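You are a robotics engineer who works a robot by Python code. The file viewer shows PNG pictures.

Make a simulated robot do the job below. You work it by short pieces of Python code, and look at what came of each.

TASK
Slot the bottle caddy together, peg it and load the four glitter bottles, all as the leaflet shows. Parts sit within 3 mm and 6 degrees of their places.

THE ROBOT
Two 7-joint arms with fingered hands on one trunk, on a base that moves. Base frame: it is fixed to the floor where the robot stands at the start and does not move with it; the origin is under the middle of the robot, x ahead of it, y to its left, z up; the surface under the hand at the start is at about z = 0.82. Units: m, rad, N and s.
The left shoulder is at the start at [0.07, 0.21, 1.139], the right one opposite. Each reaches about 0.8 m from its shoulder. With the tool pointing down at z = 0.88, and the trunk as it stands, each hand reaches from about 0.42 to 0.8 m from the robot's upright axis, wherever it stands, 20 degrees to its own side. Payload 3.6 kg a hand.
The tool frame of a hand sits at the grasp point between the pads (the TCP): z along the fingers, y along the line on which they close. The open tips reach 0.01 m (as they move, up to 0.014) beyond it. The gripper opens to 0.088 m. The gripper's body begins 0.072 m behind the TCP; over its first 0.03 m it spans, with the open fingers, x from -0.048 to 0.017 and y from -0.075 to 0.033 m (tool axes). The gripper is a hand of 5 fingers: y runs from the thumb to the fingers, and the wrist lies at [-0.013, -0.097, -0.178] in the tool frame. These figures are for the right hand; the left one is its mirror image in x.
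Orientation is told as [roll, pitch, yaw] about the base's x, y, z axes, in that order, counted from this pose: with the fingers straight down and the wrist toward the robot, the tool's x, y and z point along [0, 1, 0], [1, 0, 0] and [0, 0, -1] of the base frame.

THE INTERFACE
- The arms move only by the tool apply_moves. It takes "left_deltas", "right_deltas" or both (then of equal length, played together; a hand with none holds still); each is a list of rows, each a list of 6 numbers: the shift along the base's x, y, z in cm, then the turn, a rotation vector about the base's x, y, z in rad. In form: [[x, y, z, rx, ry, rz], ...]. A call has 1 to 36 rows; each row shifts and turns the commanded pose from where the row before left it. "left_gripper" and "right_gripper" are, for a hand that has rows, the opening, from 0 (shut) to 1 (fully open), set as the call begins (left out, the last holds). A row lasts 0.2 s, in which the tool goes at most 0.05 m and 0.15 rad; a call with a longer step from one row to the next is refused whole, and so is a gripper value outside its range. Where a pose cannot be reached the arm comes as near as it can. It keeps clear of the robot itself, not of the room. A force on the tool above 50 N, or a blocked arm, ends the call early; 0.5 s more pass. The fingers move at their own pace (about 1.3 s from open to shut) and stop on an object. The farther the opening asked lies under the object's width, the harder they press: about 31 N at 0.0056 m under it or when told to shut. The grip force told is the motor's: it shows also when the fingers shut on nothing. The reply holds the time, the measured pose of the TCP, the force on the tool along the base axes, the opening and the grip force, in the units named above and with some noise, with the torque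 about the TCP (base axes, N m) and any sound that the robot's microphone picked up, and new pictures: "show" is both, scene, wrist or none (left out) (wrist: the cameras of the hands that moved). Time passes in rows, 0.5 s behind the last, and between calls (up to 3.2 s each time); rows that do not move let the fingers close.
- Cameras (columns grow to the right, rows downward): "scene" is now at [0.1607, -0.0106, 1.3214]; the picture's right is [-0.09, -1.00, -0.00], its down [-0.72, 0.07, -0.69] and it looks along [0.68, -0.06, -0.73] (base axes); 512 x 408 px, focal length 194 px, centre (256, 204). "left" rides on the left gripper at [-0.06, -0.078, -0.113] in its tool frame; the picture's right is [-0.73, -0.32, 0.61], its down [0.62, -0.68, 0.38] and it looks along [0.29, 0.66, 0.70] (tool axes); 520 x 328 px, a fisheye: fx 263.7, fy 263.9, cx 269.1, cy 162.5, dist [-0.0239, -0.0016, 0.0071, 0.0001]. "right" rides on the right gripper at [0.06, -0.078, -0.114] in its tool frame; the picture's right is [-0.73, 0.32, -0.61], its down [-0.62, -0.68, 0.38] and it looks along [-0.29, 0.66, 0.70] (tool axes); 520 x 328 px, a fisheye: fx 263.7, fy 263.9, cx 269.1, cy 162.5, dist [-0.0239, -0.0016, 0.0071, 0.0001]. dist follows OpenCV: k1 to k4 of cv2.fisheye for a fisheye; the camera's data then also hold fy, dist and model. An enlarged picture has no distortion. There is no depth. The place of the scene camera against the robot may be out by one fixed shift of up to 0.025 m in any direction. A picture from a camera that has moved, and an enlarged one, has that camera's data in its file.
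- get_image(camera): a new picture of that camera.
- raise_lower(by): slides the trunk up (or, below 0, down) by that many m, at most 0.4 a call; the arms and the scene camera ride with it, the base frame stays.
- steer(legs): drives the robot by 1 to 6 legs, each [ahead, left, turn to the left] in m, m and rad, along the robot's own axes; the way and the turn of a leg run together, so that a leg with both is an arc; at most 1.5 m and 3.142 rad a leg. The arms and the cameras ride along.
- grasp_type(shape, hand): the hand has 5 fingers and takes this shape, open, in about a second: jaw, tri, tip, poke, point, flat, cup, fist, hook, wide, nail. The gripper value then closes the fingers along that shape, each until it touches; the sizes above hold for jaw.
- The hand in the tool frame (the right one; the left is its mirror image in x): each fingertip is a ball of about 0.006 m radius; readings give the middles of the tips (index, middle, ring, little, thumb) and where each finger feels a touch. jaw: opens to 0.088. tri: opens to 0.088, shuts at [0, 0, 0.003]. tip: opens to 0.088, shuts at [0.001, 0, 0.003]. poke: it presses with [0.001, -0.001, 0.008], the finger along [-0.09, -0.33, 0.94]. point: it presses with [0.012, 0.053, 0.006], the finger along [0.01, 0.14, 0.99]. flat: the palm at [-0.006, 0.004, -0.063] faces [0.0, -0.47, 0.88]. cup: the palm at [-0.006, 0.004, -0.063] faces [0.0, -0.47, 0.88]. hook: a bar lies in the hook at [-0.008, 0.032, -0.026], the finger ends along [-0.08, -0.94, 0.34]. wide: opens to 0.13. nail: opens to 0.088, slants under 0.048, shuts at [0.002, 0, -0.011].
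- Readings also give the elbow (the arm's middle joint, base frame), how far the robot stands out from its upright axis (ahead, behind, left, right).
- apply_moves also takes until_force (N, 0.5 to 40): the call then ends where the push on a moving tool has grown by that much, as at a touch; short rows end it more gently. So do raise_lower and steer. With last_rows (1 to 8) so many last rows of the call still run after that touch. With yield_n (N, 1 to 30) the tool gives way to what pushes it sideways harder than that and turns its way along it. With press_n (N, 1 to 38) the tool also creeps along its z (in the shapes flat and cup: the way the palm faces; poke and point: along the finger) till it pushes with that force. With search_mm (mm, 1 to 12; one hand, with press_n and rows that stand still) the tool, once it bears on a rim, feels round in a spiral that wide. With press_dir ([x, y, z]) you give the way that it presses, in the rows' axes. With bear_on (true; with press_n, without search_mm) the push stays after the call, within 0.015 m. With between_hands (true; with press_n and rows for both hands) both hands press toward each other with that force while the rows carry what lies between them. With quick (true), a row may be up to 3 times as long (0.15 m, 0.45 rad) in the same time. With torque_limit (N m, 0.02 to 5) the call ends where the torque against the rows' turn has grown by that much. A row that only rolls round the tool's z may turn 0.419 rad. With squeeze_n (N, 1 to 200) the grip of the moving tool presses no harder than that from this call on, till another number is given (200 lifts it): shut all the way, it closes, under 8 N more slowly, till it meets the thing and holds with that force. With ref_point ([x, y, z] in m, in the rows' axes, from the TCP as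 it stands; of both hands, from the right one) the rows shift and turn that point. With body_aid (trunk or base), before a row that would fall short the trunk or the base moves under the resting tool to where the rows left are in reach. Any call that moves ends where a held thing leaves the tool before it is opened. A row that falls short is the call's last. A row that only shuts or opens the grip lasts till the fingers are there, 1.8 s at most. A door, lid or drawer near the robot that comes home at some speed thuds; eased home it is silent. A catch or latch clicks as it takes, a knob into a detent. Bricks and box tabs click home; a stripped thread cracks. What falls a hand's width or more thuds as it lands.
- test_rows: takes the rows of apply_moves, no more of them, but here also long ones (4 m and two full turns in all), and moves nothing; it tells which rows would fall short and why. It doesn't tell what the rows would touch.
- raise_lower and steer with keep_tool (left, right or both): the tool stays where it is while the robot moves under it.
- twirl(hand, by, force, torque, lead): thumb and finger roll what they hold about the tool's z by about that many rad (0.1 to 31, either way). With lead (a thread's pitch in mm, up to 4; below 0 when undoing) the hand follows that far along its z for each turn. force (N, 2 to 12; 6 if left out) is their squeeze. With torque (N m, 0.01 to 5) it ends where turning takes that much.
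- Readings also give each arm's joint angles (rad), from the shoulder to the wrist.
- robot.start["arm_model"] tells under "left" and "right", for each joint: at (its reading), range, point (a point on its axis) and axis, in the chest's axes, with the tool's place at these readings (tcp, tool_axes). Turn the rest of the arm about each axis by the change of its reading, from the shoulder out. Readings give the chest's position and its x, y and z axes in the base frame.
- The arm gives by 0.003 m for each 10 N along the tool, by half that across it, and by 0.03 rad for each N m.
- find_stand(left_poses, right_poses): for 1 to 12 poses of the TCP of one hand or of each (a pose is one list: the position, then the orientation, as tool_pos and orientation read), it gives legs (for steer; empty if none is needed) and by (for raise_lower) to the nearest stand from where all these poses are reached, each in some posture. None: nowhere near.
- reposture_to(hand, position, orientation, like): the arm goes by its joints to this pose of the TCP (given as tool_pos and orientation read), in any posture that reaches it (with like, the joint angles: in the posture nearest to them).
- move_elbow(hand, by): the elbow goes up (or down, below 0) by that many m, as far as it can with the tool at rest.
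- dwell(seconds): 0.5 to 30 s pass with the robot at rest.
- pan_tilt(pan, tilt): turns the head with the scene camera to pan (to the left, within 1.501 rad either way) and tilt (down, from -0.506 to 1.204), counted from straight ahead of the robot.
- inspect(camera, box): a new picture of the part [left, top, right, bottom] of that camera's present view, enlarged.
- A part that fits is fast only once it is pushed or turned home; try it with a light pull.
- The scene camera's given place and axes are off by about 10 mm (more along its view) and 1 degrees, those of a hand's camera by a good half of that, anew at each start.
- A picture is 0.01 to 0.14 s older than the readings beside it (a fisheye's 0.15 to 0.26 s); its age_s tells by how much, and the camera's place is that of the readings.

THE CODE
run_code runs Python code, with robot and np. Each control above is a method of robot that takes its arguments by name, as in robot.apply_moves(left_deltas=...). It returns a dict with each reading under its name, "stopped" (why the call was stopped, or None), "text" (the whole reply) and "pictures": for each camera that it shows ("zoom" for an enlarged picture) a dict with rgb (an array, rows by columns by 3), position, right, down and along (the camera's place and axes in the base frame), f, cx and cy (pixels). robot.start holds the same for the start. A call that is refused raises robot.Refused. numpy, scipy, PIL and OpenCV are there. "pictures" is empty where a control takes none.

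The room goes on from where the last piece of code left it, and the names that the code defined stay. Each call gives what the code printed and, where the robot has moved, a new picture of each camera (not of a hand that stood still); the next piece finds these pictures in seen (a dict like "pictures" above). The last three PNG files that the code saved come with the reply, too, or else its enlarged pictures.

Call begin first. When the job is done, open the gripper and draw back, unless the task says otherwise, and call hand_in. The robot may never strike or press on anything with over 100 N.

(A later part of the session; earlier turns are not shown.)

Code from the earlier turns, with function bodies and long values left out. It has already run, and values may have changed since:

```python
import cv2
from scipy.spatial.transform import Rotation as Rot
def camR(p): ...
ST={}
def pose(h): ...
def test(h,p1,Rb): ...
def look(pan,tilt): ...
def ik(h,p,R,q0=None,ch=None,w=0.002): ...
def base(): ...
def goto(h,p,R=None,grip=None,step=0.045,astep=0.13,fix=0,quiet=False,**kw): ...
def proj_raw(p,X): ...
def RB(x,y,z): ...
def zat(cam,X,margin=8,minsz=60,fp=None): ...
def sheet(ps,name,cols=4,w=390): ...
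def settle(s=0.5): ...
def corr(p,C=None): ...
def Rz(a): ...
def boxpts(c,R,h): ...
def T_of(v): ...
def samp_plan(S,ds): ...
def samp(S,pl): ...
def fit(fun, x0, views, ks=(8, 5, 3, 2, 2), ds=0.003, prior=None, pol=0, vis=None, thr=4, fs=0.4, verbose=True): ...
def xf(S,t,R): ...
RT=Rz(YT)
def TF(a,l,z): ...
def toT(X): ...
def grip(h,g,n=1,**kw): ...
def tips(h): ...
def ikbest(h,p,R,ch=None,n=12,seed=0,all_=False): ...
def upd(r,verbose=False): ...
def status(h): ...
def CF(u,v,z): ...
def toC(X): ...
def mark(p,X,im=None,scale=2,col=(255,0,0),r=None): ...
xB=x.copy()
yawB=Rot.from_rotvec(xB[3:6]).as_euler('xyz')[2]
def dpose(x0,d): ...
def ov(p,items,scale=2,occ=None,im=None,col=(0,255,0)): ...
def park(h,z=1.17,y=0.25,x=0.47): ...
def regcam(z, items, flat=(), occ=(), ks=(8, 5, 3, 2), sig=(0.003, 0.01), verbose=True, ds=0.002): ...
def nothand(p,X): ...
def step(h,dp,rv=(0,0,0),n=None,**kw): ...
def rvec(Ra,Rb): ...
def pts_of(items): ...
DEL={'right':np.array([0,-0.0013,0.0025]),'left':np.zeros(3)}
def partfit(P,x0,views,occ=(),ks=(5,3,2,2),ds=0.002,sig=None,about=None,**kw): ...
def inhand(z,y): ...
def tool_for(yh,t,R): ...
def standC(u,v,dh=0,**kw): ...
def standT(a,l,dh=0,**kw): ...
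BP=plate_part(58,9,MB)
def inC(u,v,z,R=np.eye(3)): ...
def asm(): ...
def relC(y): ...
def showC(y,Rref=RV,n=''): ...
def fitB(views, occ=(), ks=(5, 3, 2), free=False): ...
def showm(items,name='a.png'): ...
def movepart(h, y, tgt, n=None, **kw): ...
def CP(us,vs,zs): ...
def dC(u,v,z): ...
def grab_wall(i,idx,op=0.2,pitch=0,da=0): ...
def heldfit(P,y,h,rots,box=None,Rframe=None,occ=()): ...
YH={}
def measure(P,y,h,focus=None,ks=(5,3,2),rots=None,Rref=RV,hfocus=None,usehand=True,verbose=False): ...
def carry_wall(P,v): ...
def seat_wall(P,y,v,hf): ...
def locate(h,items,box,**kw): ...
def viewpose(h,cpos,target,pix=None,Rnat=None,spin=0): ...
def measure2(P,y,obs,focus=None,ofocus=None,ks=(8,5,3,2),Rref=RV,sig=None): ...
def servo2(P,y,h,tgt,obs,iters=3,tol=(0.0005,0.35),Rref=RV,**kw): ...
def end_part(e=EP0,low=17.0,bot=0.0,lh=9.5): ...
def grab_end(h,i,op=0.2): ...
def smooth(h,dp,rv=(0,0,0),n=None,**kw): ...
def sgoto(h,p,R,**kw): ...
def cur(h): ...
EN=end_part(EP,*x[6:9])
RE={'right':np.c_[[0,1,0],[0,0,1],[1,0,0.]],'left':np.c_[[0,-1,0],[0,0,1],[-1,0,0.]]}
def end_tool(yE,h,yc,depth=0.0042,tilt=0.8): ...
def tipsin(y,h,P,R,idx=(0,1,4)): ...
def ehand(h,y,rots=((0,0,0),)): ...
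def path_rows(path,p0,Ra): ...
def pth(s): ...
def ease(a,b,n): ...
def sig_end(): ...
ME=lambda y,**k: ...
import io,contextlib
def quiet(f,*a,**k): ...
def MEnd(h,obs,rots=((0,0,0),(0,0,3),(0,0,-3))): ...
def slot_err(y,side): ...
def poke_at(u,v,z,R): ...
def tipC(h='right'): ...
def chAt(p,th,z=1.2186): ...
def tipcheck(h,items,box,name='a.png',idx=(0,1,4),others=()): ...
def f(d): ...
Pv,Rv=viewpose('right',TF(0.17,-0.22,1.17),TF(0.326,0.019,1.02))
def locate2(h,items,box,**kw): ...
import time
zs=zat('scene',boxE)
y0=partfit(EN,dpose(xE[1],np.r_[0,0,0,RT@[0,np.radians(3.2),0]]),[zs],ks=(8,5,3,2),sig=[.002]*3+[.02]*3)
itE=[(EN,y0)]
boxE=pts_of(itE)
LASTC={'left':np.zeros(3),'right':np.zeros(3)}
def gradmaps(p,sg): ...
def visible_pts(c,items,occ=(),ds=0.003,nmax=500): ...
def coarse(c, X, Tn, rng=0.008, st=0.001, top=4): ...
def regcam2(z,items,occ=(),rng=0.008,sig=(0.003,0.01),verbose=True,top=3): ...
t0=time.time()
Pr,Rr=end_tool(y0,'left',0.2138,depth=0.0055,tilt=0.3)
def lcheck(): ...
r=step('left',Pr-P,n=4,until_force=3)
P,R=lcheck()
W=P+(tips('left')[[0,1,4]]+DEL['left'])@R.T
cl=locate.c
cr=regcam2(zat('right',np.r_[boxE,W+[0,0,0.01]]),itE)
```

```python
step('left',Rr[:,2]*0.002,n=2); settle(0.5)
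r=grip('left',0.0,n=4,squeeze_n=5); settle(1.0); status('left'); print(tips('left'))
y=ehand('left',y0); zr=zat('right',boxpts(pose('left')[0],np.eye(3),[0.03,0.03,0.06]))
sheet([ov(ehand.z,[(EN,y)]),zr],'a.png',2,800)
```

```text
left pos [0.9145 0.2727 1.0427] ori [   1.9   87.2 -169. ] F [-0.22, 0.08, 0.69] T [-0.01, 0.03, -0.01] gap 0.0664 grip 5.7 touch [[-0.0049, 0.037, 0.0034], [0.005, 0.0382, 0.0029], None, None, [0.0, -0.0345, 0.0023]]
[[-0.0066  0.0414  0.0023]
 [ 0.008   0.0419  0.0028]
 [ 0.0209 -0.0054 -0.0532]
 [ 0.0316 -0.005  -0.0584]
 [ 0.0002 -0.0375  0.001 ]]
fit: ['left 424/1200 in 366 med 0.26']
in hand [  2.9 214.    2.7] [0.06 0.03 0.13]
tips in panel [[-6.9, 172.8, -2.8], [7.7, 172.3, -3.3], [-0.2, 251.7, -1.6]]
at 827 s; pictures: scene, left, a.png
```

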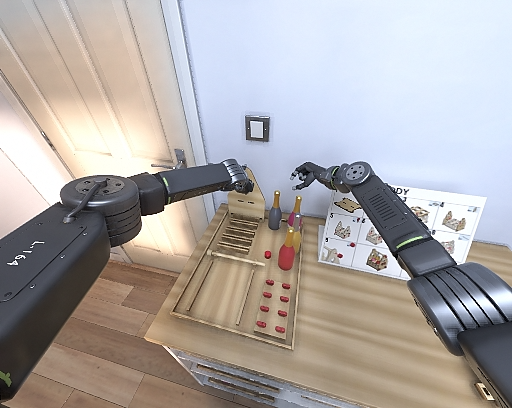

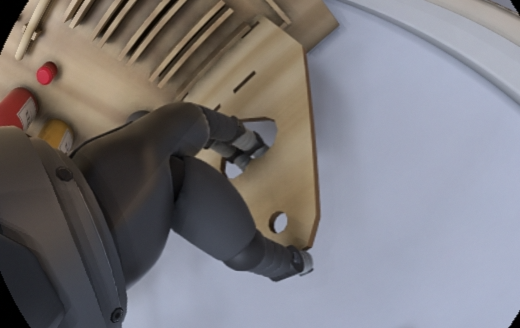

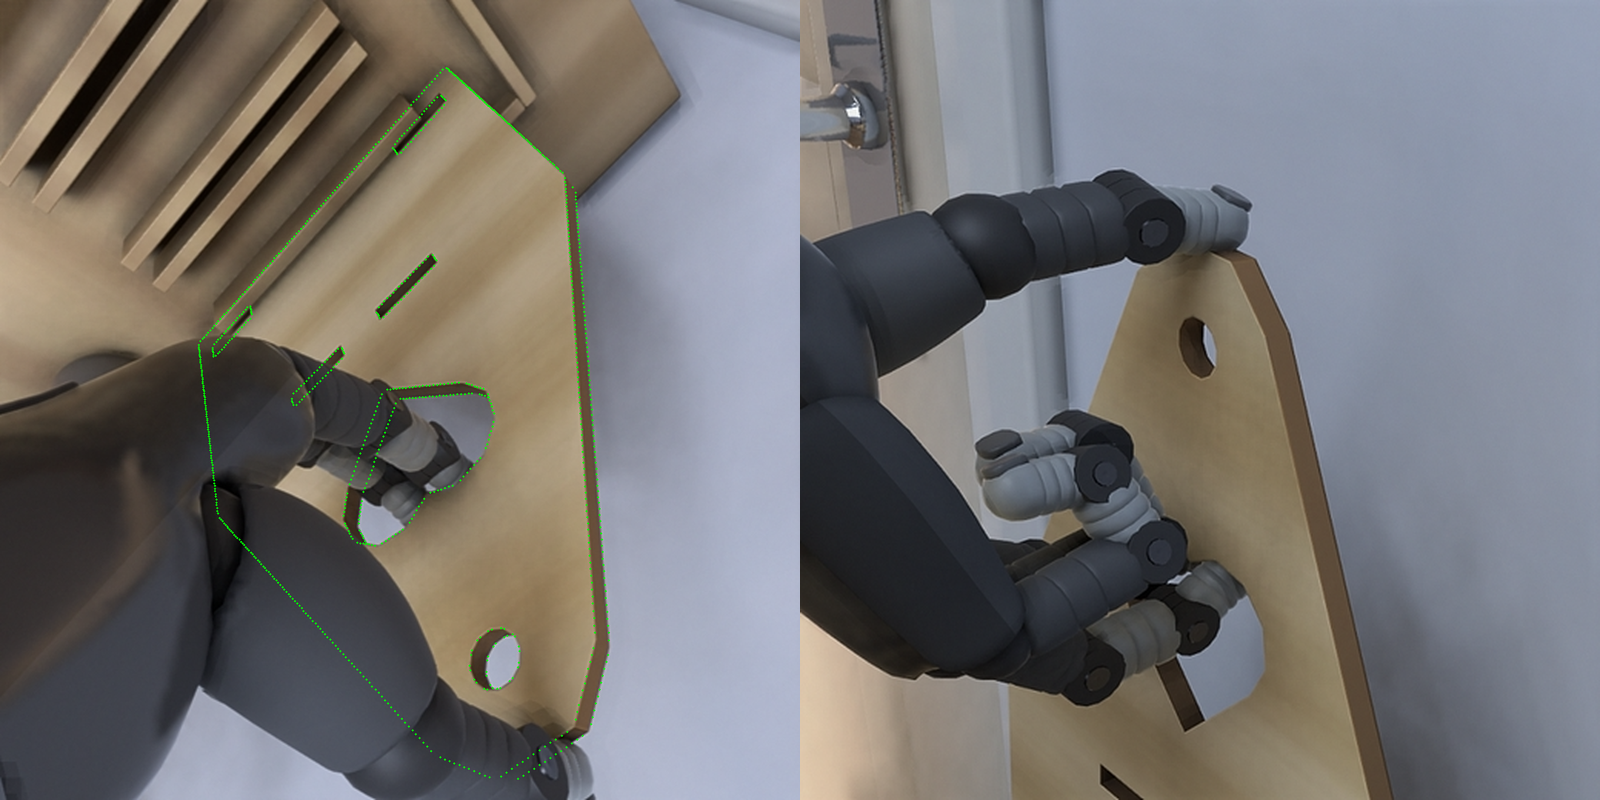

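```python
up=T_of(y0)[1][:,1]
r=smooth('left',up*0.012,n=6,until_force=5); print(r['stopped']); settle(0.6); status('left')
y=ehand('left',cur('left'))
r=smooth('left',up*0.035,n=10,until_force=5); print(r['stopped']); settle(0.6); status('left')
y=ehand('left',cur('left')); zr=zat('right',pts_of([(EN,y)]))
sheet([ov(ehand.z,[(EN,y)]),zr],'a.png',2,800)
```

```text
None
left pos [0.9159 0.2734 1.055 ] ori [   1.9   87.2 -168.9] F [-0.27, -0.1, -1.09] T [-0.01, 0.03, -0.01] gap 0.0642 grip 4.8 touch [[-0.0054, 0.0381, -0.0024], [0.005, 0.0398, -0.0017], None, None, [-0.0001, -0.0317, -0.003]]
fit: ['left 244/1200 in 155 med 0.42']
in hand [  2.4 212.8   2.4] [ 0.33 -1.11  0.58]
tips in panel [[-7.7, 171.5, -4.0], [7.3, 172.5, -4.3], [-1.8, 248.6, -4.1]]
None
left pos [0.9174 0.2735 1.0896] ori [   2.2   87.1 -168.6] F [-0.16, -0.27, -1.37] T [0.0, 0.0, 0.01] gap 0.0641 grip 5.3 touch [[-0.0059, 0.0371, -0.0027], [0.0066, 0.0401, -0.0015], None, None, [-0.0011, -0.0321, -0.0033]]
fit: ['left 442/1200 in 427 med 0.16']
in hand [  2.  215.6   2.1] [1.5  4.33 0.7 ]
tips in panel [[-8.2, 174.2, -7.3], [5.5, 175.1, -9.0], [-2.6, 251.3, -9.5]]
at 832 s; pictures: scene, left, a.png
```

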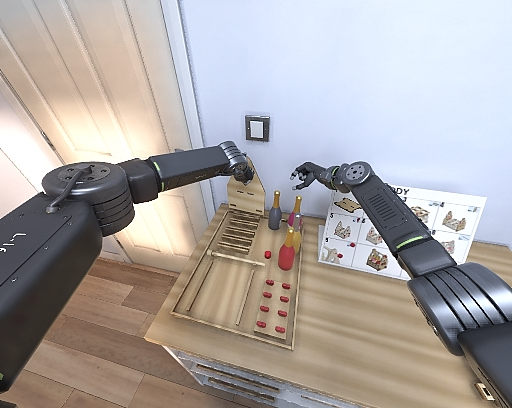

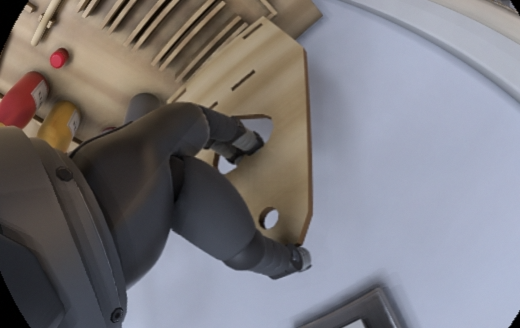

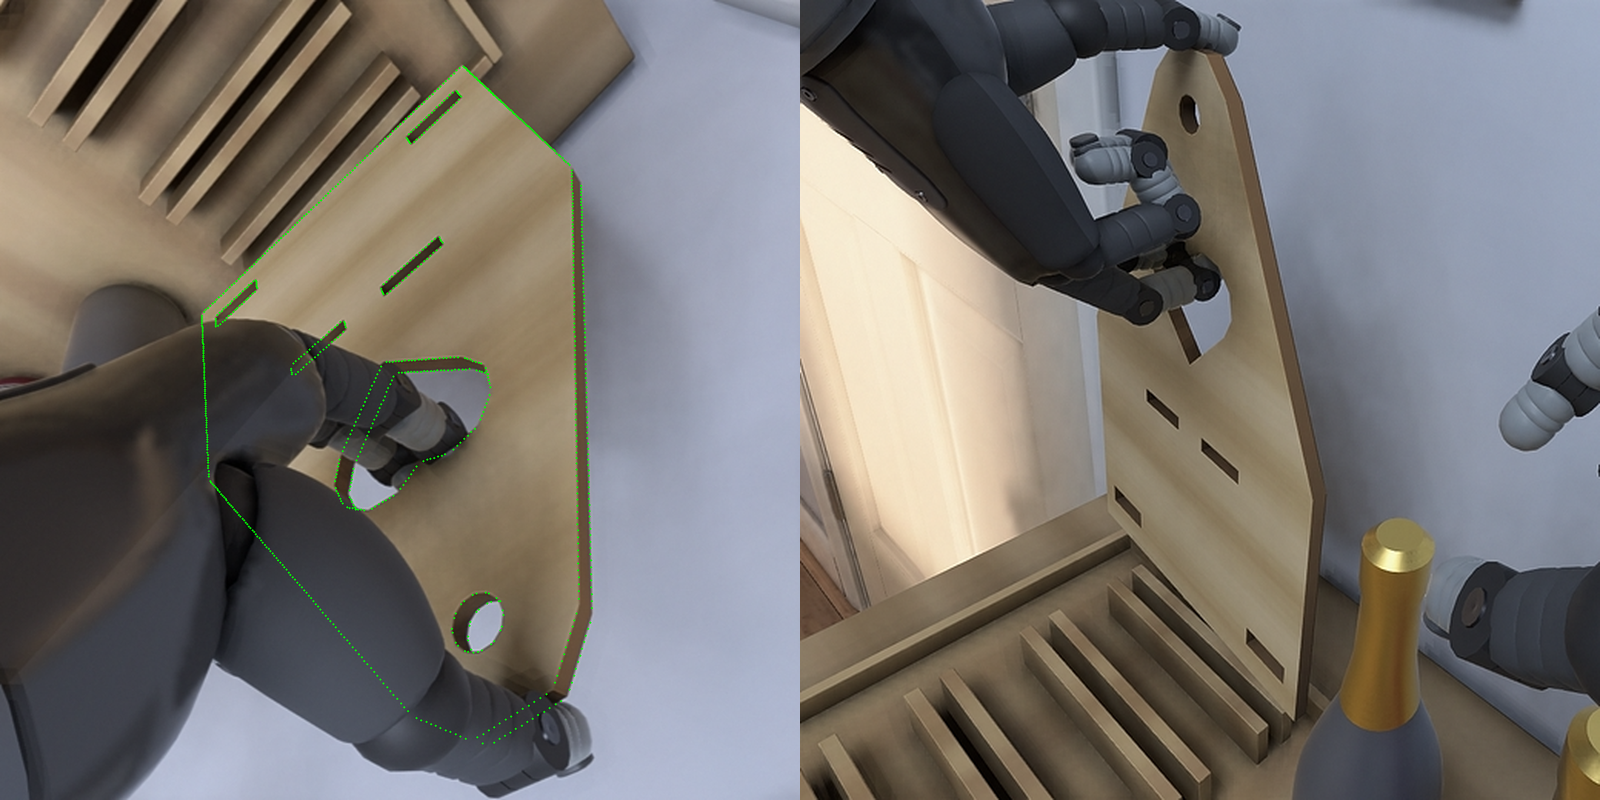

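```python
goto('right',pose('right')[0]+RT@[-0.12,-0.06,0.1]); park('right',z=1.2,x=0.43)
yc_=cur('left'); Rv_=RT@np.array([[0,0,-1],[-1,0,0],[0,1,0]],float)
Pt,Rt=tool_for(YH['left'],TF(0.21,0.025,0.915),Rv_)
P,R=pose('left'); smooth('left',RT@[-0.02,0.005,0.025],n=6)
sgoto('left',Pt,Rt,n=24); status('left')
standT(-0.58,-0.2,0); settle(0.5); y=ehand('left',cur('left')); status('left')
```

```text
right at [0.7723 0.0043 1.1796] [ 38.  -20.8  29. ] err mm [-2.2 -1.3 -0.7] deg 0.16 F [-0.2, 0.2, 0.8] q [1.021, 0.483, -0.7, 1.634, 1.19, -0.942, 0.529]
right at [ 0.6302 -0.26    1.2014] [ 10.1 -19.8  23.7] err mm [-0.5 -0.7  1.4] deg 0.19 F [0.1, 0.7, 0.7] q [0.623, 1.778, -0.4, 2.417, 1.403, -0.661, 0.737]
left err [-1.2 -0.5 -0.9] 0.69 q [1.653, 0.862, -1.766, 1.773, -2.41, 1.018, 1.297]
left pos [0.7896 0.2644 1.1297] ori [  11.8   88.4 -155.3] F [0.0, 0.3, -1.2] T [-0.01, -0.01, 0.02] gap 0.0621 grip 4.6 touch [[-0.0067, 0.0376, -0.0027], [0.0045, 0.0399, -0.0031], None, None, [0.0007, -0.0333, -0.0039]]
base [ 0.0432 -0.0881  0.164 ] asked [ 0.0441 -0.088   0.1597]
fit: ['left 503/1200 in 486 med 0.18']
in hand [  6.  215.7  -2.1] [ 0.52 10.07 -0.57]
tips in panel [[-10.0, 174.5, -8.2], [4.6, 176.1, -11.0], [-2.9, 251.2, -9.4]]
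left pos [0.6638 0.2593 1.1295] ori [  11.5   88.5 -155.2] F [-0.25, -0.1, -1.35] T [0.01, -0.01, 0.03] gap 0.0657 grip 5.0 touch [[-0.0065, 0.0374, -0.0015], [0.0059, 0.0396, -0.0036], None, None, [-0.0007, -0.0327, -0.0037]]
at 846 s; pictures: scene, right, left, 1404_zoom.png
```

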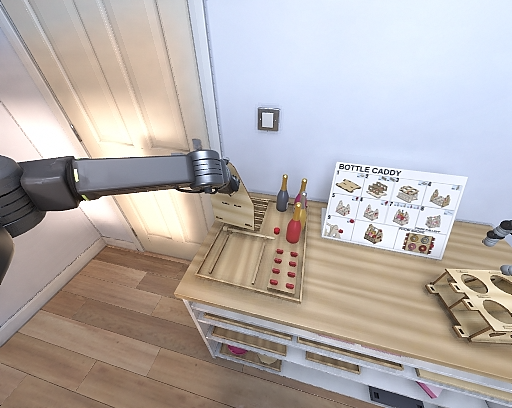

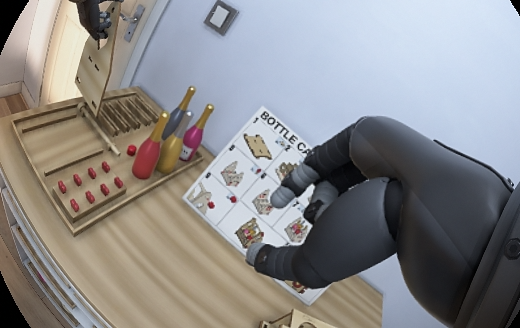

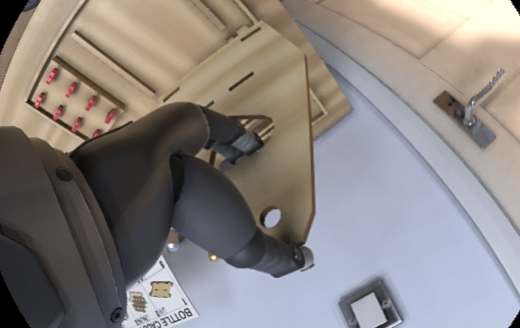

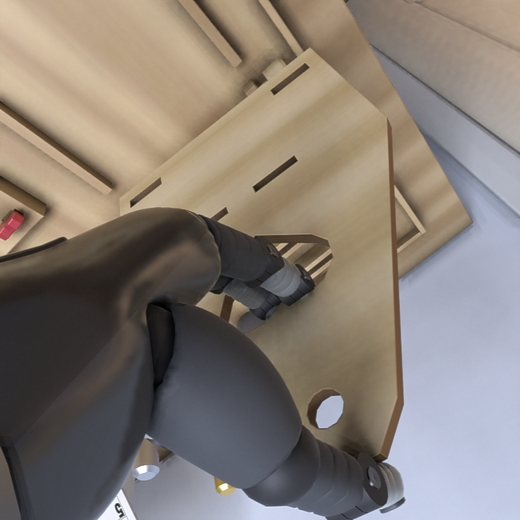

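```python
b=base(); Rp_=Rz(b[2]+np.radians(8)-np.pi/2)@RE['left']
Pt,Rt=tool_for(YH['left'],RB(0.55,0.2,0.92),Rp_); print(toT(Pt),np.degrees(rvec(pose('left')[1],Rt)))
print(test('left',Pt,Rt)['text'][:400])
P0,R0_=pose('left'); q=np.array(ST['left_joint angles'])
for f in np.linspace(0,1,9):
    q,e1,e2=ik('left',P0+f*(Pt-P0),Rot.from_rotvec(f*rvec(R0_,Rt)).as_matrix()@R0_,q); print(q.round(2),round(e1*1e3,1))
```

```text
[-0.0271 -0.0001  1.1358] [  0.4473  -1.3699 -75.8679]
every row is in reach
left fingertips at the last pose, as now bent (base frame): [[0.567, 0.198, 1.095], [0.555, 0.192, 1.096], [0.517, 0.235, 1.141], [0.505, 0.235, 1.141], [0.562, 0.195, 1.172]]
[ 1.65  0.86 -1.77  1.76 -2.41  1.01  1.29] 0.0
[ 1.66  0.95 -1.78  1.83 -2.36  0.87  1.14] 0.0
[ 1.69  1.03 -1.81  1.87 -2.25  0.73  0.95] 0.0
[ 1.71  1.09 -1.84  1.89 -2.07  0.6   0.67] 0.0
[ 1.71  1.14 -1.84  1.88 -1.78  0.53  0.28] 0.0
[ 1.65  1.17 -1.76  1.85 -1.45  0.54 -0.16] 0.0
[ 1.58  1.19 -1.66  1.8  -1.18  0.63 -0.53] 0.0
[ 1.52  1.18 -1.59  1.74 -0.99  0.76 -0.81] 0.0
[ 1.49  1.16 -1.55  1.68 -0.87  0.9  -1.02] 0.0
at 846 s; pictures: scene
```

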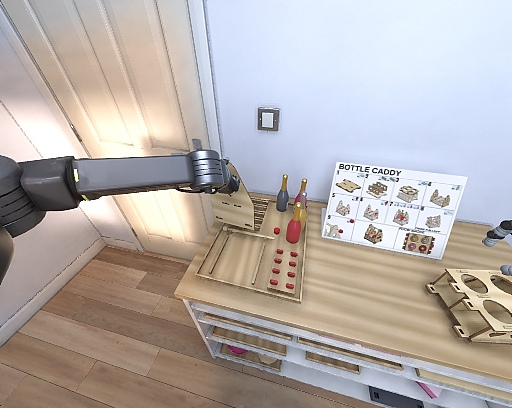

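```python
sgoto('left',Pt,Rt,n=34); settle(0.5); y=ehand('left',cur('left'),rots=((0,0,0),(0,0,4),(0,0,-4))); status('left')
standC(-0.20,-0.57,-8); s=look(-0.15,0.72)
print('panel in C',toC(T_of(cur('left'))[0]))
```

```text
left err [ 0.9 -0.8  0.5] 0.23 q [1.55, 1.164, -1.628, 1.688, -0.84, 0.873, -1.037]
fit: ['left 529/1200 in 513 med 0.16']
in hand [  2.6 215.9  -1.2] [ 0.79 12.    0.41]
tips in panel [[-10.2, 174.9, -8.9], [4.6, 176.3, -11.5], [-2.8, 250.8, -11.0]]
left pos [0.559  0.1964 1.1363] ori [-36.   89.3  81.6] F [-0.06, 0.07, -1.18] T [0.0, 0.0, -0.02] gap 0.0645 grip 4.7 touch [[-0.0072, 0.0385, -0.0029], [0.0053, 0.04, -0.004], None, None, [-0.0014, -0.032, -0.0037]]
edge clearance 0.437
base [ 0.0927 -0.5236  0.225 ] asked [ 0.0932 -0.5307  0.2267]
panel in C [-0.3232  0.0062  0.9202]
at 858 s; pictures: scene, right, left, 1412_zoom.png
```

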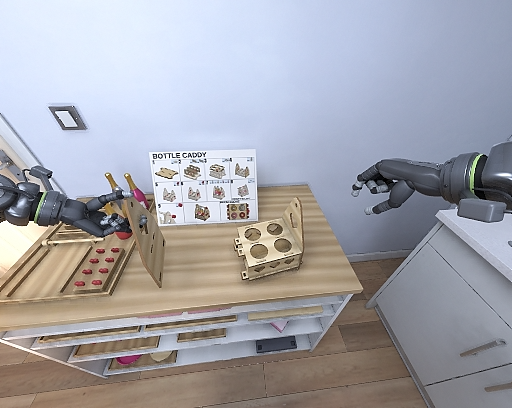

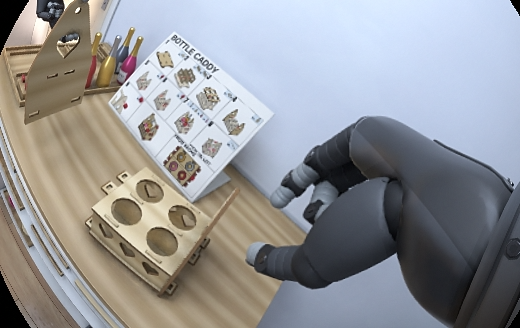

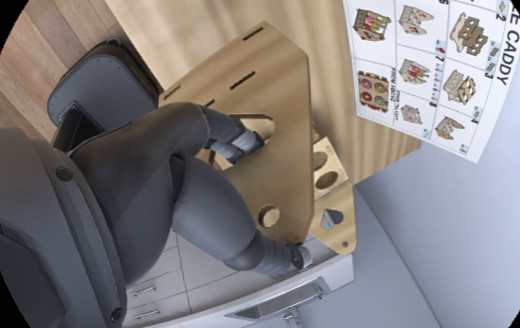

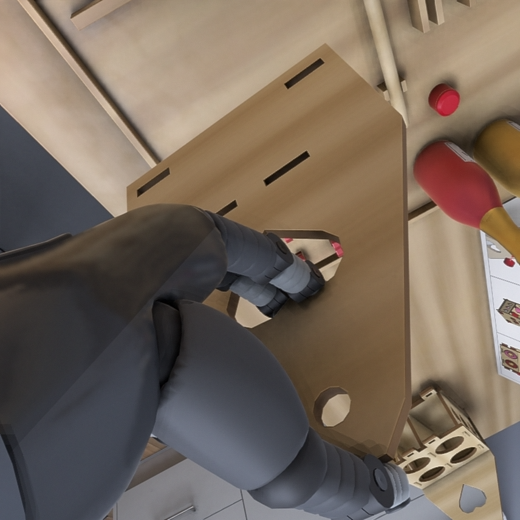

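```python
standC(-0.06,-0.555,-8); s=look(0.1,0.85); settle(0.4)
zs=zat('scene',pts_of(asm()),margin=2); fitB([zs],occ=[(EN,cur('left'))])
Pv,Rv=viewpose('right',CF(0.06,-0.25,1.04),CF(-0.085,0,0.90)); print(toC(Pv),test('right',Pv,Rv)['text'][:300])
y=ehand('left',cur('left'),rots=((0,0,0),(0,0,4),(0,0,-4))); showC(y,RE['left'])
Pt,Rt=tool_for(YH['left'],*T_of(inC(-0.125,0,-0.0211+0.006,RE['left']))); print(test('left',Pt,Rt)['text'][:300])
```

```text
edge clearance 0.394
base [ 0.1583 -0.6608  0.223 ] asked [ 0.1573 -0.656   0.2267]
Traceback (most recent call last):
  File "code133", line 1, in <module>
    standC(-0.06,-0.555,-8); s=look(0.1,0.85); settle(0.4)
                                               ~~~~~~^^^^^
  File "code13", line 13, in settle
    def settle(s=0.5): return upd(robot.dwell(seconds=s))
                                  ~~~~~~~~~~~^^^^^^^^^^^
Refused: 0.4 is not a number from 0.5 to 30
at 861 s; pictures: scene, right, left
```

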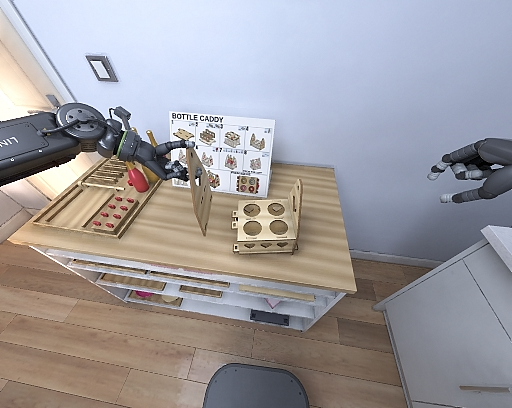

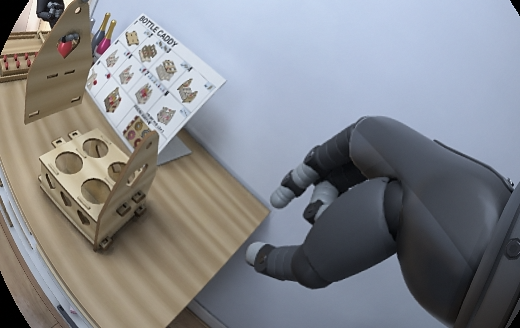

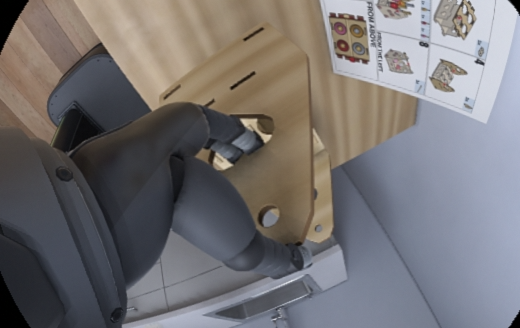

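```python
def settle(s=0.5): return upd(robot.dwell(seconds=max(0.5,s)))
settle(0.5)
zs=zat('scene',pts_of(asm()),margin=2); fitB([zs],occ=[(EN,cur('left'))])
Pv,Rv=viewpose('right',CF(0.08,-0.25,1.04),CF(-0.085,0,0.90)); print(toC(Pv),test('right',Pv,Rv)['text'][:300])
y=ehand('left',cur('left'),rots=((0,0,0),(0,0,4),(0,0,-4))); showC(y,RE['left'])
Pt,Rt=tool_for(YH['left'],*T_of(inC(-0.125,0,-0.0211+0.006,RE['left']))); print(test('left',Pt,Rt)['text'][:300])
print(ikbest('right',Pv,Rv))
```

```text
fit: ['scene 2382/4956 in 2127 med 0.29']
caddy moved [-1.26 -0.26] mm -0.0 deg
[ 0.0708 -0.126   0.9633] every row is in reach
right fingertips at the last pose, as now bent (base frame): [[0.619, -0.616, 0.97], [0.599, -0.657, 0.988], [0.604, -0.671, 0.985], [0.608, -0.682, 0.984], [0.588, -0.63, 0.952]]
fit: ['left 488/1200 in 439 med 0.21']
in hand [  3.2 216.   -1.5] [ 0.91 11.57  0.22]
tips in panel [[-9.6, 176.3, -8.4], [4.6, 176.4, -12.0], [-4.7, 251.4, -10.3]]
 uvz [-177.18   18.73   79.67] rot(u,v,z) [ 0.56 -0.36 -1.27]
every row is in reach
left fingertips at the last pose, as now bent (base frame): [[0.664, -0.398, 1.002], [0.652, -0.406, 1.002], [0.611, -0.367, 1.048], [0.6, -0.368, 1.048], [0.659, -0.401, 1.077]]
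(np.float64(0.3297821651086137), array([ 0.117 ,  0.7949, -0.694 ,  2.1835,  0.1781, -0.4894,  1.0502]), array([ 0.1165, -0.4158, -0.2233]))
at 862 s; pictures: scene, 1422_zoom.png, 1427_zoom.png
```

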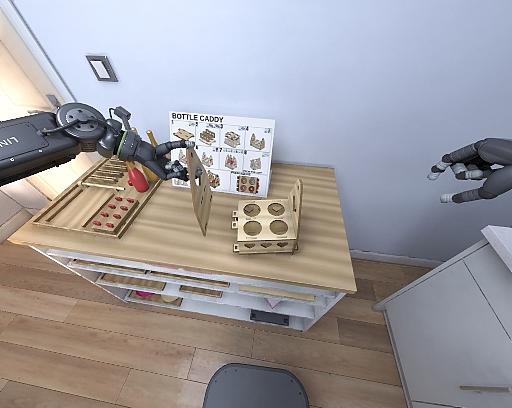

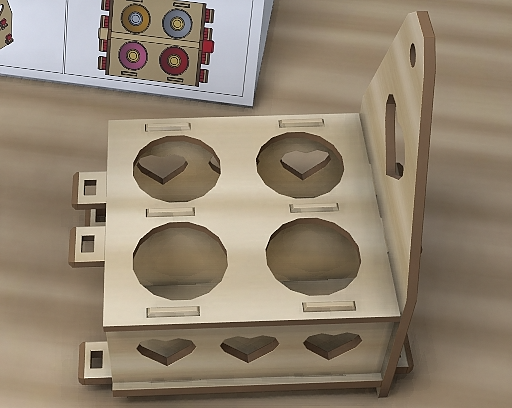

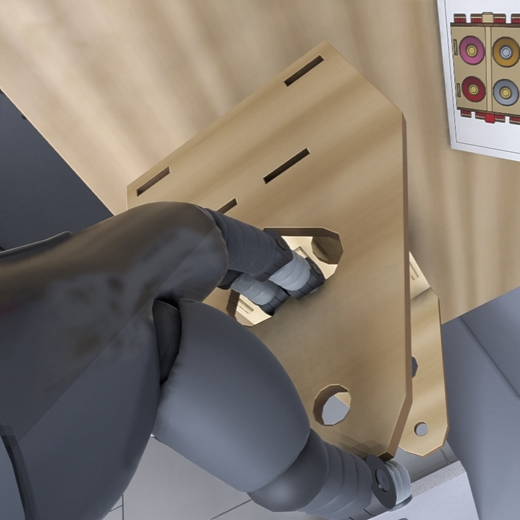

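```python
Pv,Rv=viewpose('right',CF(0.08,-0.27,1.04),CF(-0.085,0,0.90))
goto('right',Pv,Rv)
Pt2,Rt2=tool_for(YH['left'],*T_of(inC(-0.15,0,0.0,RE['left']))); sgoto('left',Pt2,Rt2,n=14)
sgoto('left',Pt,Rt,n=8); settle(0.8)
MEnd.side='left'
def MEnd(h,obs,rots=((0,0,0),(0,0,3),(0,0,-3))):
    s=io.StringIO()
    with contextlib.redirect_stdout(s):
        y=ehand(h,cur(h),rots)
        pts=np.r_[pts_of([(EN,y)]),pts_of([(BP,xB)])]
        zs=zat('scene',pts,margin=2); x0=xB.copy(); fitB([zs],occ=[(EN,y)])
        V=[zs]+[regcam(zat(o,pts,margin=2),asm(),occ=[(EN,y)]) for o in obs]
        y=dpose(y,np.r_[MEnd.off,0,0,0])
        best=(-1,None)
        for d in [(0,0,0),(0.003,0,0),(-0.003,0,0),(0,0.003,0),(0,-0.003,0),(0,0,0.003),(0,0,-0.003)]:
            w=partfit(EN,dpose(y,np.r_[dC(*d),0,0,0]),V,occ=asm(),ks=(5,3),ds=0.004,sig=[.002]*3+[.004]*3)
            if partfit.score>best[0]: best=(partfit.score,w)
        w=partfit(EN,best[1],V,occ=asm(),ks=(2,2)); measure.v=V; MEnd.off=MEnd.off+(w-y)[:3]
    L=s.getvalue().strip().split('\n'); print([l for l in L if l.startswith('in hand')][0],L[-1],'| caddy',np.round((xB-x0)[:2]*1e3,1),round(np.degrees(xB[5]-x0[5]),2),'| F',np.round(np.array(ST[h+'_mean force'] or ST[h+'_force'])@Rz(yawB),2)); showC(w,RE[MEnd.side]); return w
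MEnd.side='left'; MEnd.off=np.zeros(3)
yL=MEnd('left',['right']); slot_err(yL,'left'); showm([(EN,yL)]); print(MEnd.off)
```

```text
right at [ 0.5885 -0.6349  0.9679] [ 31.9 -29.1  22.6] err mm [ 0.3 -0.4  1.2] deg 0.32 F [-0.2, -0.5, 0.0] q [0.096, 0.881, -0.754, 2.258, -0.084, -0.492, 1.309]
left err [-0.4 -1.3  0.3] 0.27 q [1.398, 1.117, -1.679, 1.747, -0.918, 0.66, -1.04]
left err [ 0.9 -0.7  0.6] 0.35 q [1.379, 1.052, -1.698, 1.738, -0.958, 0.597, -0.998]
in hand [  2. 216.  -3.] [ 0.47 12.66  0.51] fit: ['scene 665/1200 in 616 med 0.19', 'right 592/1200 in 527 med 0.17'] | caddy [-0.   0.1] -0.01 | F [-0.04  0.11 -1.34]
 uvz [-130.03    3.53  -17.82] rot(u,v,z) [ 0.18  0.56 -1.03]
slot err u [-42.9 -40.8 -41.5 -40.7] v [3.5 3.5 3.2 3.2] z [3.7 4.1 3.7 3.8]
[ 0.0005  0.0041 -0.0022]
at 870 s; pictures: scene, right, left, a.png
```

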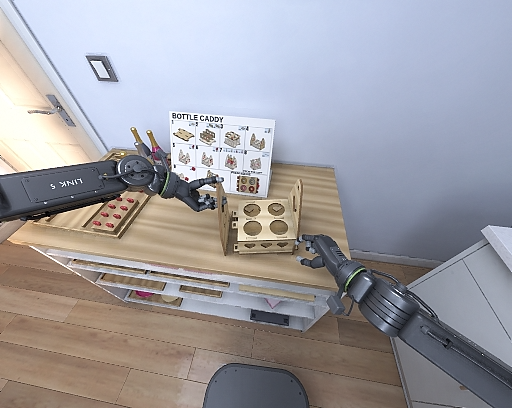

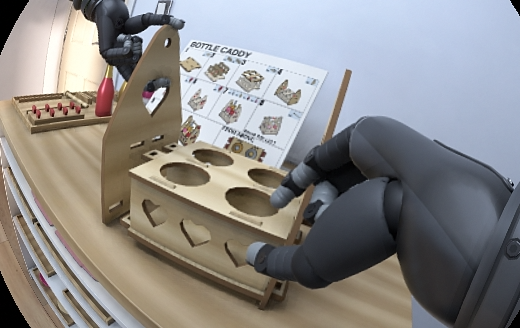

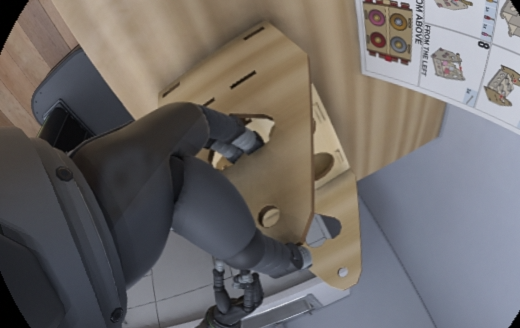

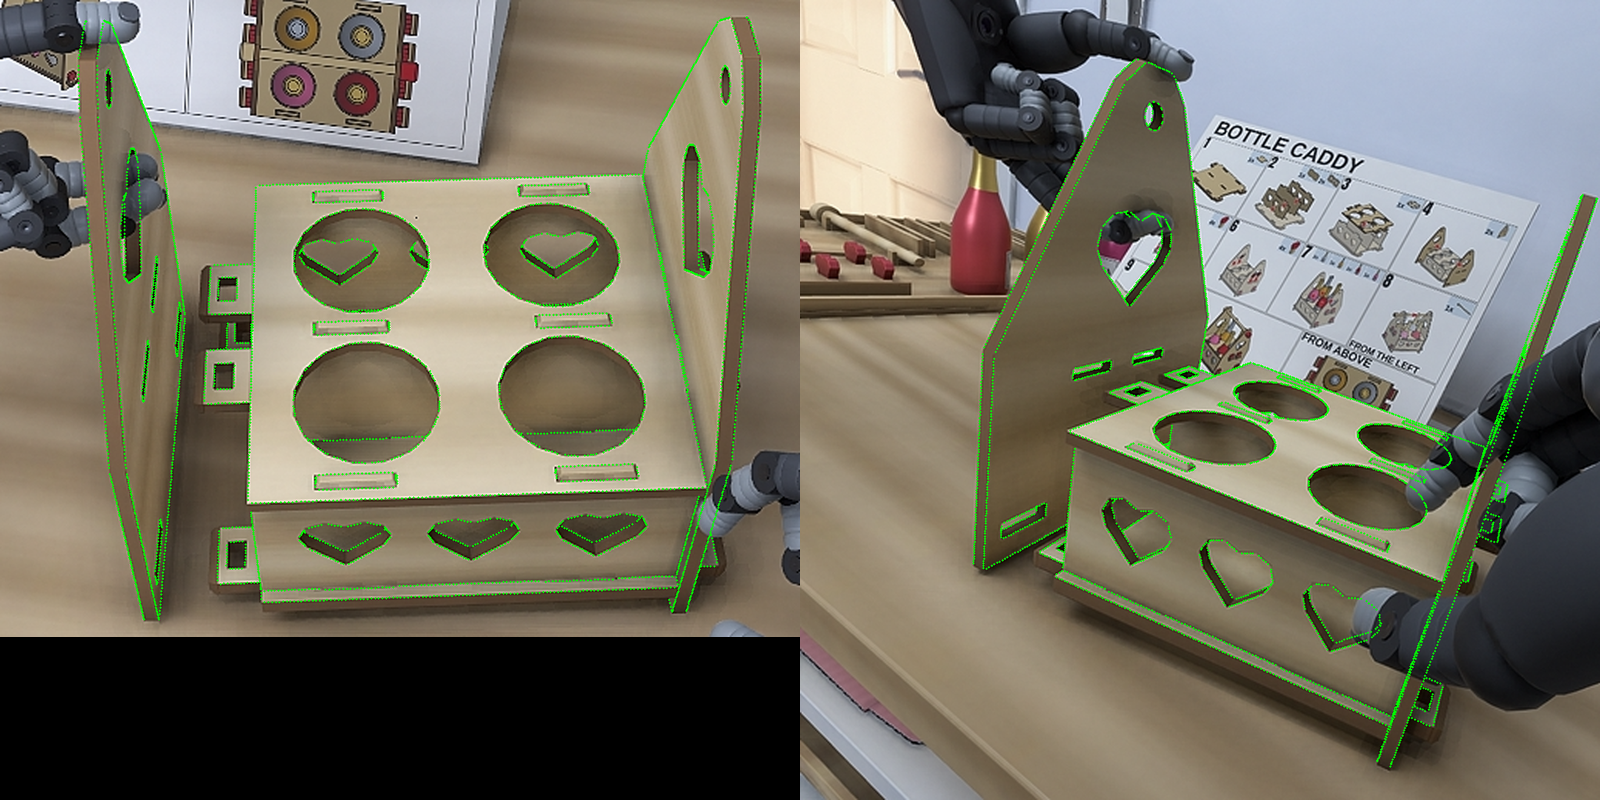

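```python
movepart('left',yL,inC(-0.118,0,-0.0211+0.002,RE['left']),n=6); settle(0.9)
yL=MEnd('left',['right']); slot_err(yL,'left')
t,R=T_of(yL); e=np.degrees(rvec(RE['left'],T_of(relC(yL))[1]))
if np.abs(e).max()>0.45:
    movepart('left',yL,inC(-0.117,0,-0.0211+0.0015,RE['left']),n=4); settle(0.9)
    yL=MEnd('left',['right']); slot_err(yL,'left')
showm([(EN,yL)])
```

```text
in hand [  2.7 216.   -2.6] [ 0.65 13.15  0.36] fit: ['scene 610/1200 in 564 med 0.19', 'right 592/1200 in 495 med 0.19'] | caddy [0.1 0. ] 0.01 | F [ 0.14  0.04 -1.06]
 uvz [-117.31   -1.46  -18.75] rot(u,v,z) [-0.14 -0.19 -0.98]
slot err u [-30.4 -28.4 -30.  -29.2] v [-1.4 -1.4 -1.2 -1.2] z [3.1 2.9 2.9 2.7]
in hand [  2.7 216.1  -2.7] [ 0.62 13.24  0.37] fit: ['scene 601/1200 in 564 med 0.20', 'right 582/1200 in 475 med 0.20'] | caddy [0. 0.] 0.0 | F [ 0.39 -0.04 -1.06]
 uvz [-115.9     1.22  -19.45] rot(u,v,z) [ 0.12 -0.24  0.18]
slot err u [-27.8 -28.2 -28.2 -28.4] v [1.2 1.2 1.  1. ] z [2.2 2.4 2.1 2.1]
at 875 s; pictures: scene, left, a.png
```

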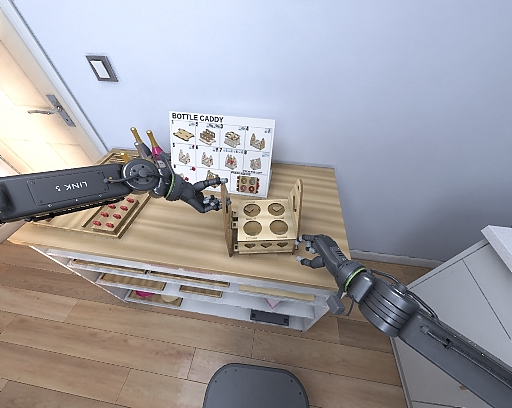

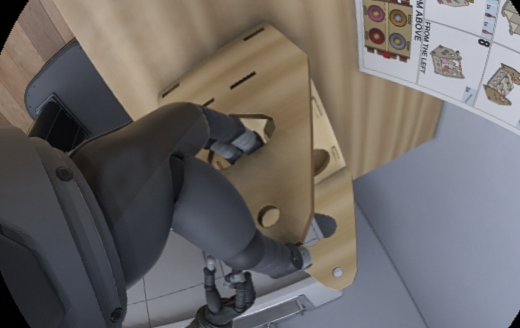

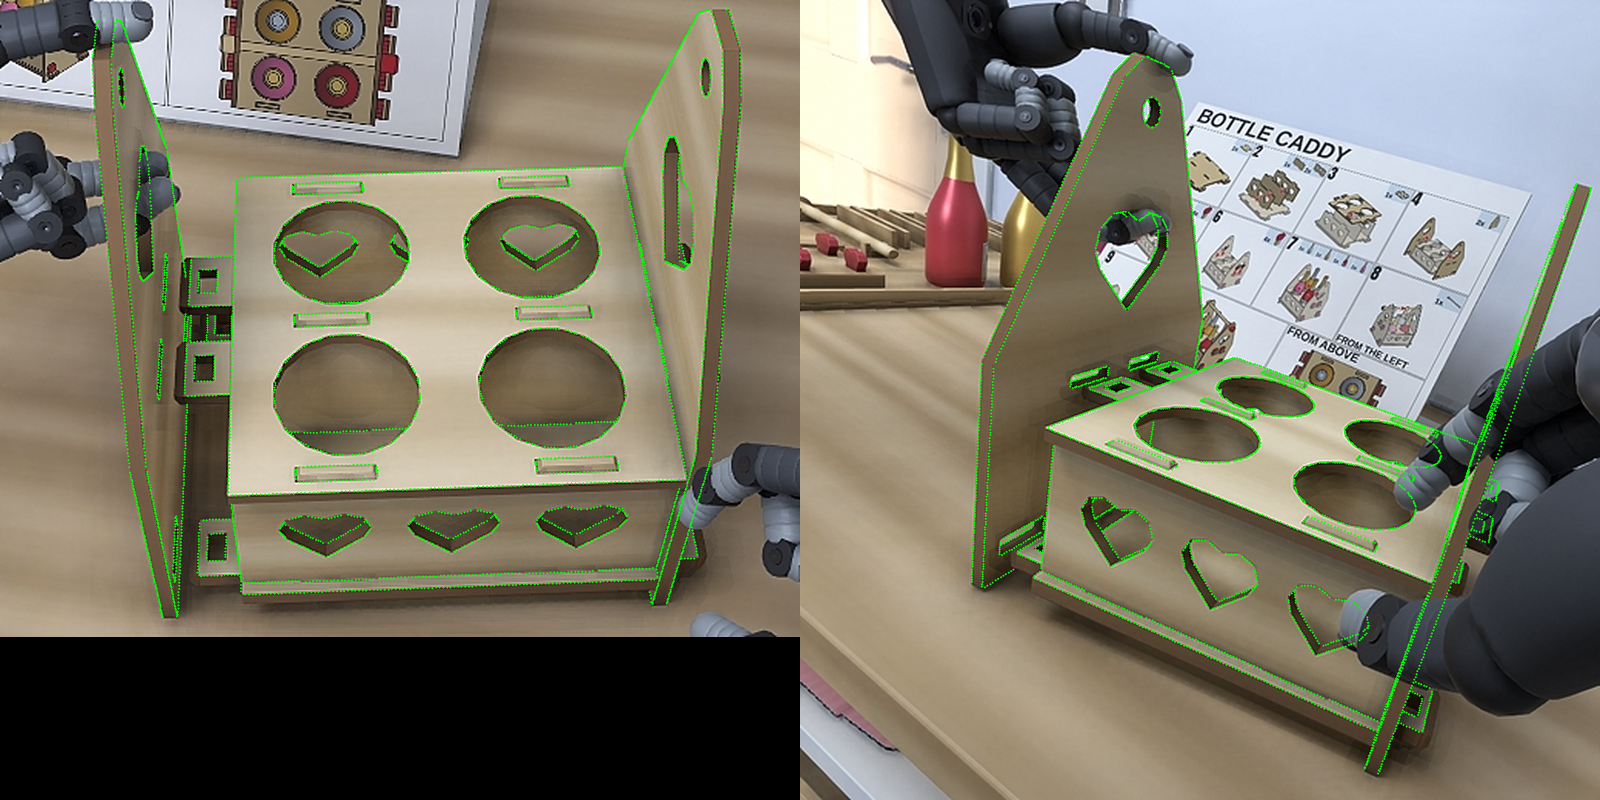

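```python
def trim(h,y,u,v,z,n=3,**kw):
    t=T_of(relC(y))[0]; return step(h,dC(*(np.array([u,v,z])-t)),n=n,**kw)
trim('left',yL,-0.1125,0,-0.0207); settle(0.9)
yL=MEnd('left',['right']); e=slot_err(yL,'left')
if abs(e[:,1].mean())>0.0005 or abs(e[:,2].mean()-0.0008)>0.0005:
    trim('left',yL,-0.1115,0,-0.0207); settle(0.9); yL=MEnd('left',['right']); e=slot_err(yL,'left')
showm([(EN,yL)])
```

```text
in hand [  2.6 216.1  -2.7] [ 0.6  13.36  0.41] fit: ['scene 595/1200 in 560 med 0.21', 'right 544/1200 in 440 med 0.20'] | caddy [-0.1 -0. ] -0.01 | F [-0.17 -0.22 -1.12]
 uvz [-112.64    0.05  -20.86] rot(u,v,z) [ 0.11 -0.23  0.1 ]
slot err u [-24.6 -24.8 -25.  -25.1] v [ 0.   0.  -0.1 -0.1] z [0.8 1.  0.6 0.7]
at 877 s; pictures: scene, left, a.png
```

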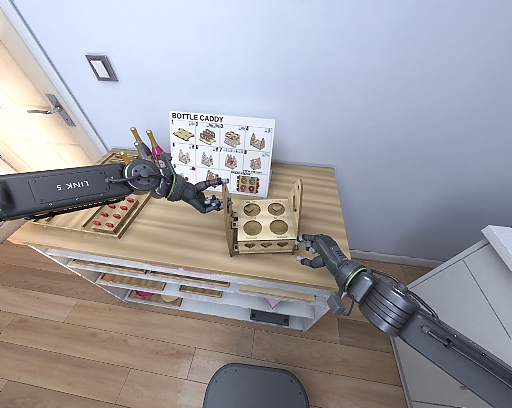

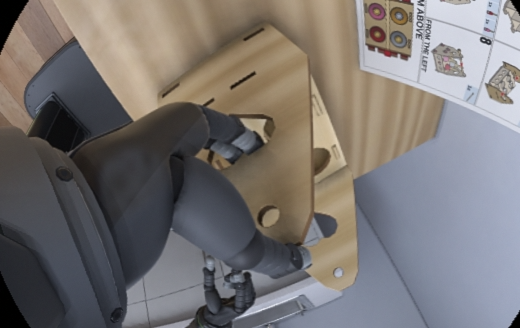

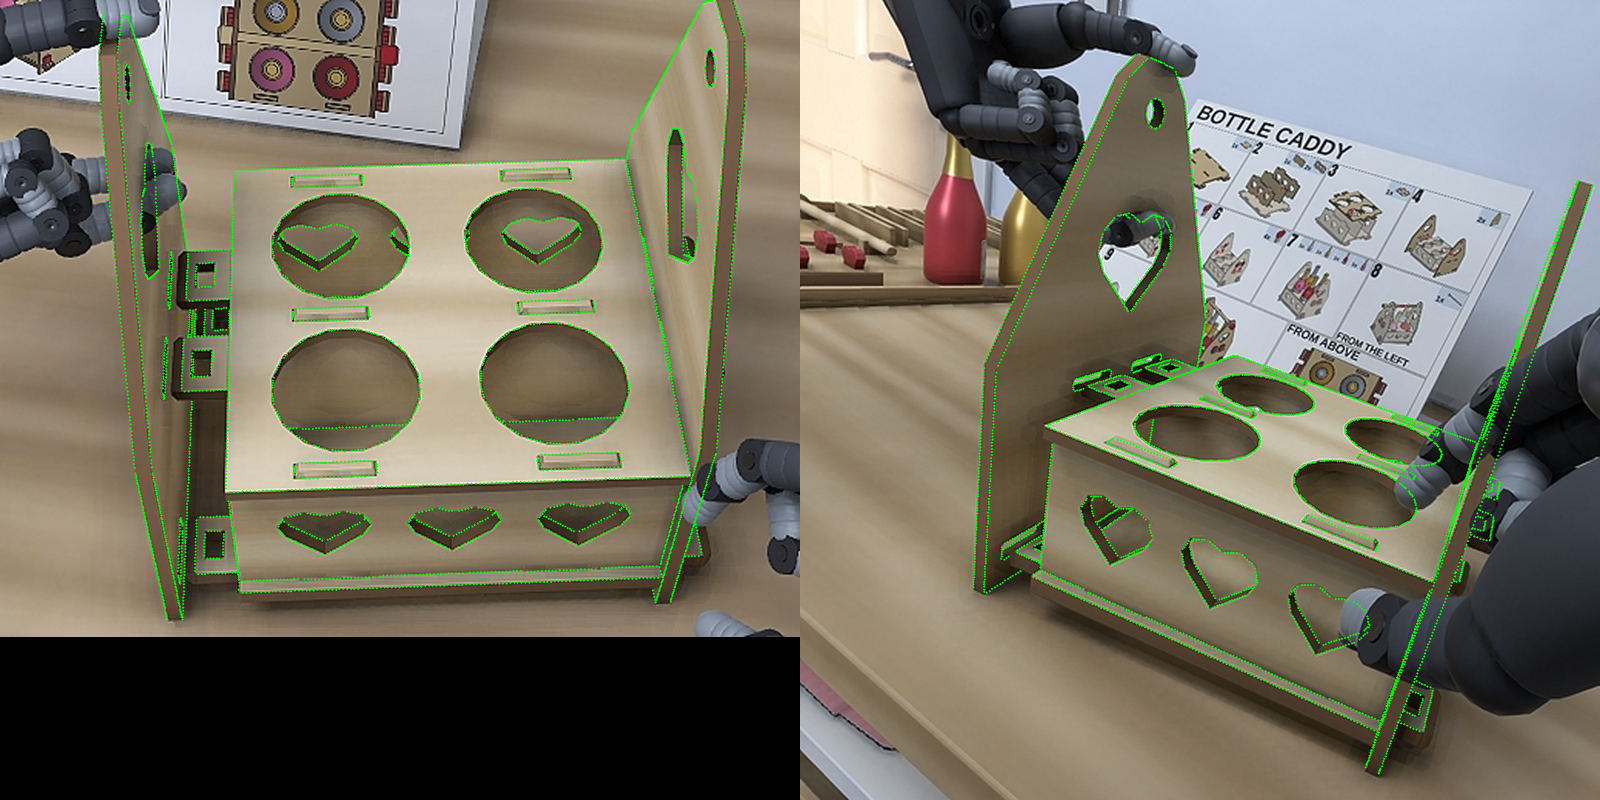

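```python
r=step('left',dC(0.010,0,-0.0002),n=10,until_force=3); print(r['stopped']); settle(0.8)
yL=MEnd('left',['right']); e=slot_err(yL,'left'); showm([(EN,yL)])
```

```text
None
in hand [  2.1 216.2  -7.2] [-0.59 13.96  0.45] fit: ['scene 514/1200 in 481 med 0.21', 'right 507/1200 in 430 med 0.25'] | caddy [ 0.1 -0.2] -0.04 | F [-0.76 -0.51 -0.84]
 uvz [-108.61    0.09  -20.92] rot(u,v,z) [ 0.01  1.12 -0.4 ]
slot err u [-20.7 -19.9 -18.9 -18.6] v [0.1 0.1 0.1 0.1] z [0.8 0.8 0.6 0.6]
at 880 s; pictures: scene, left, a.png
```

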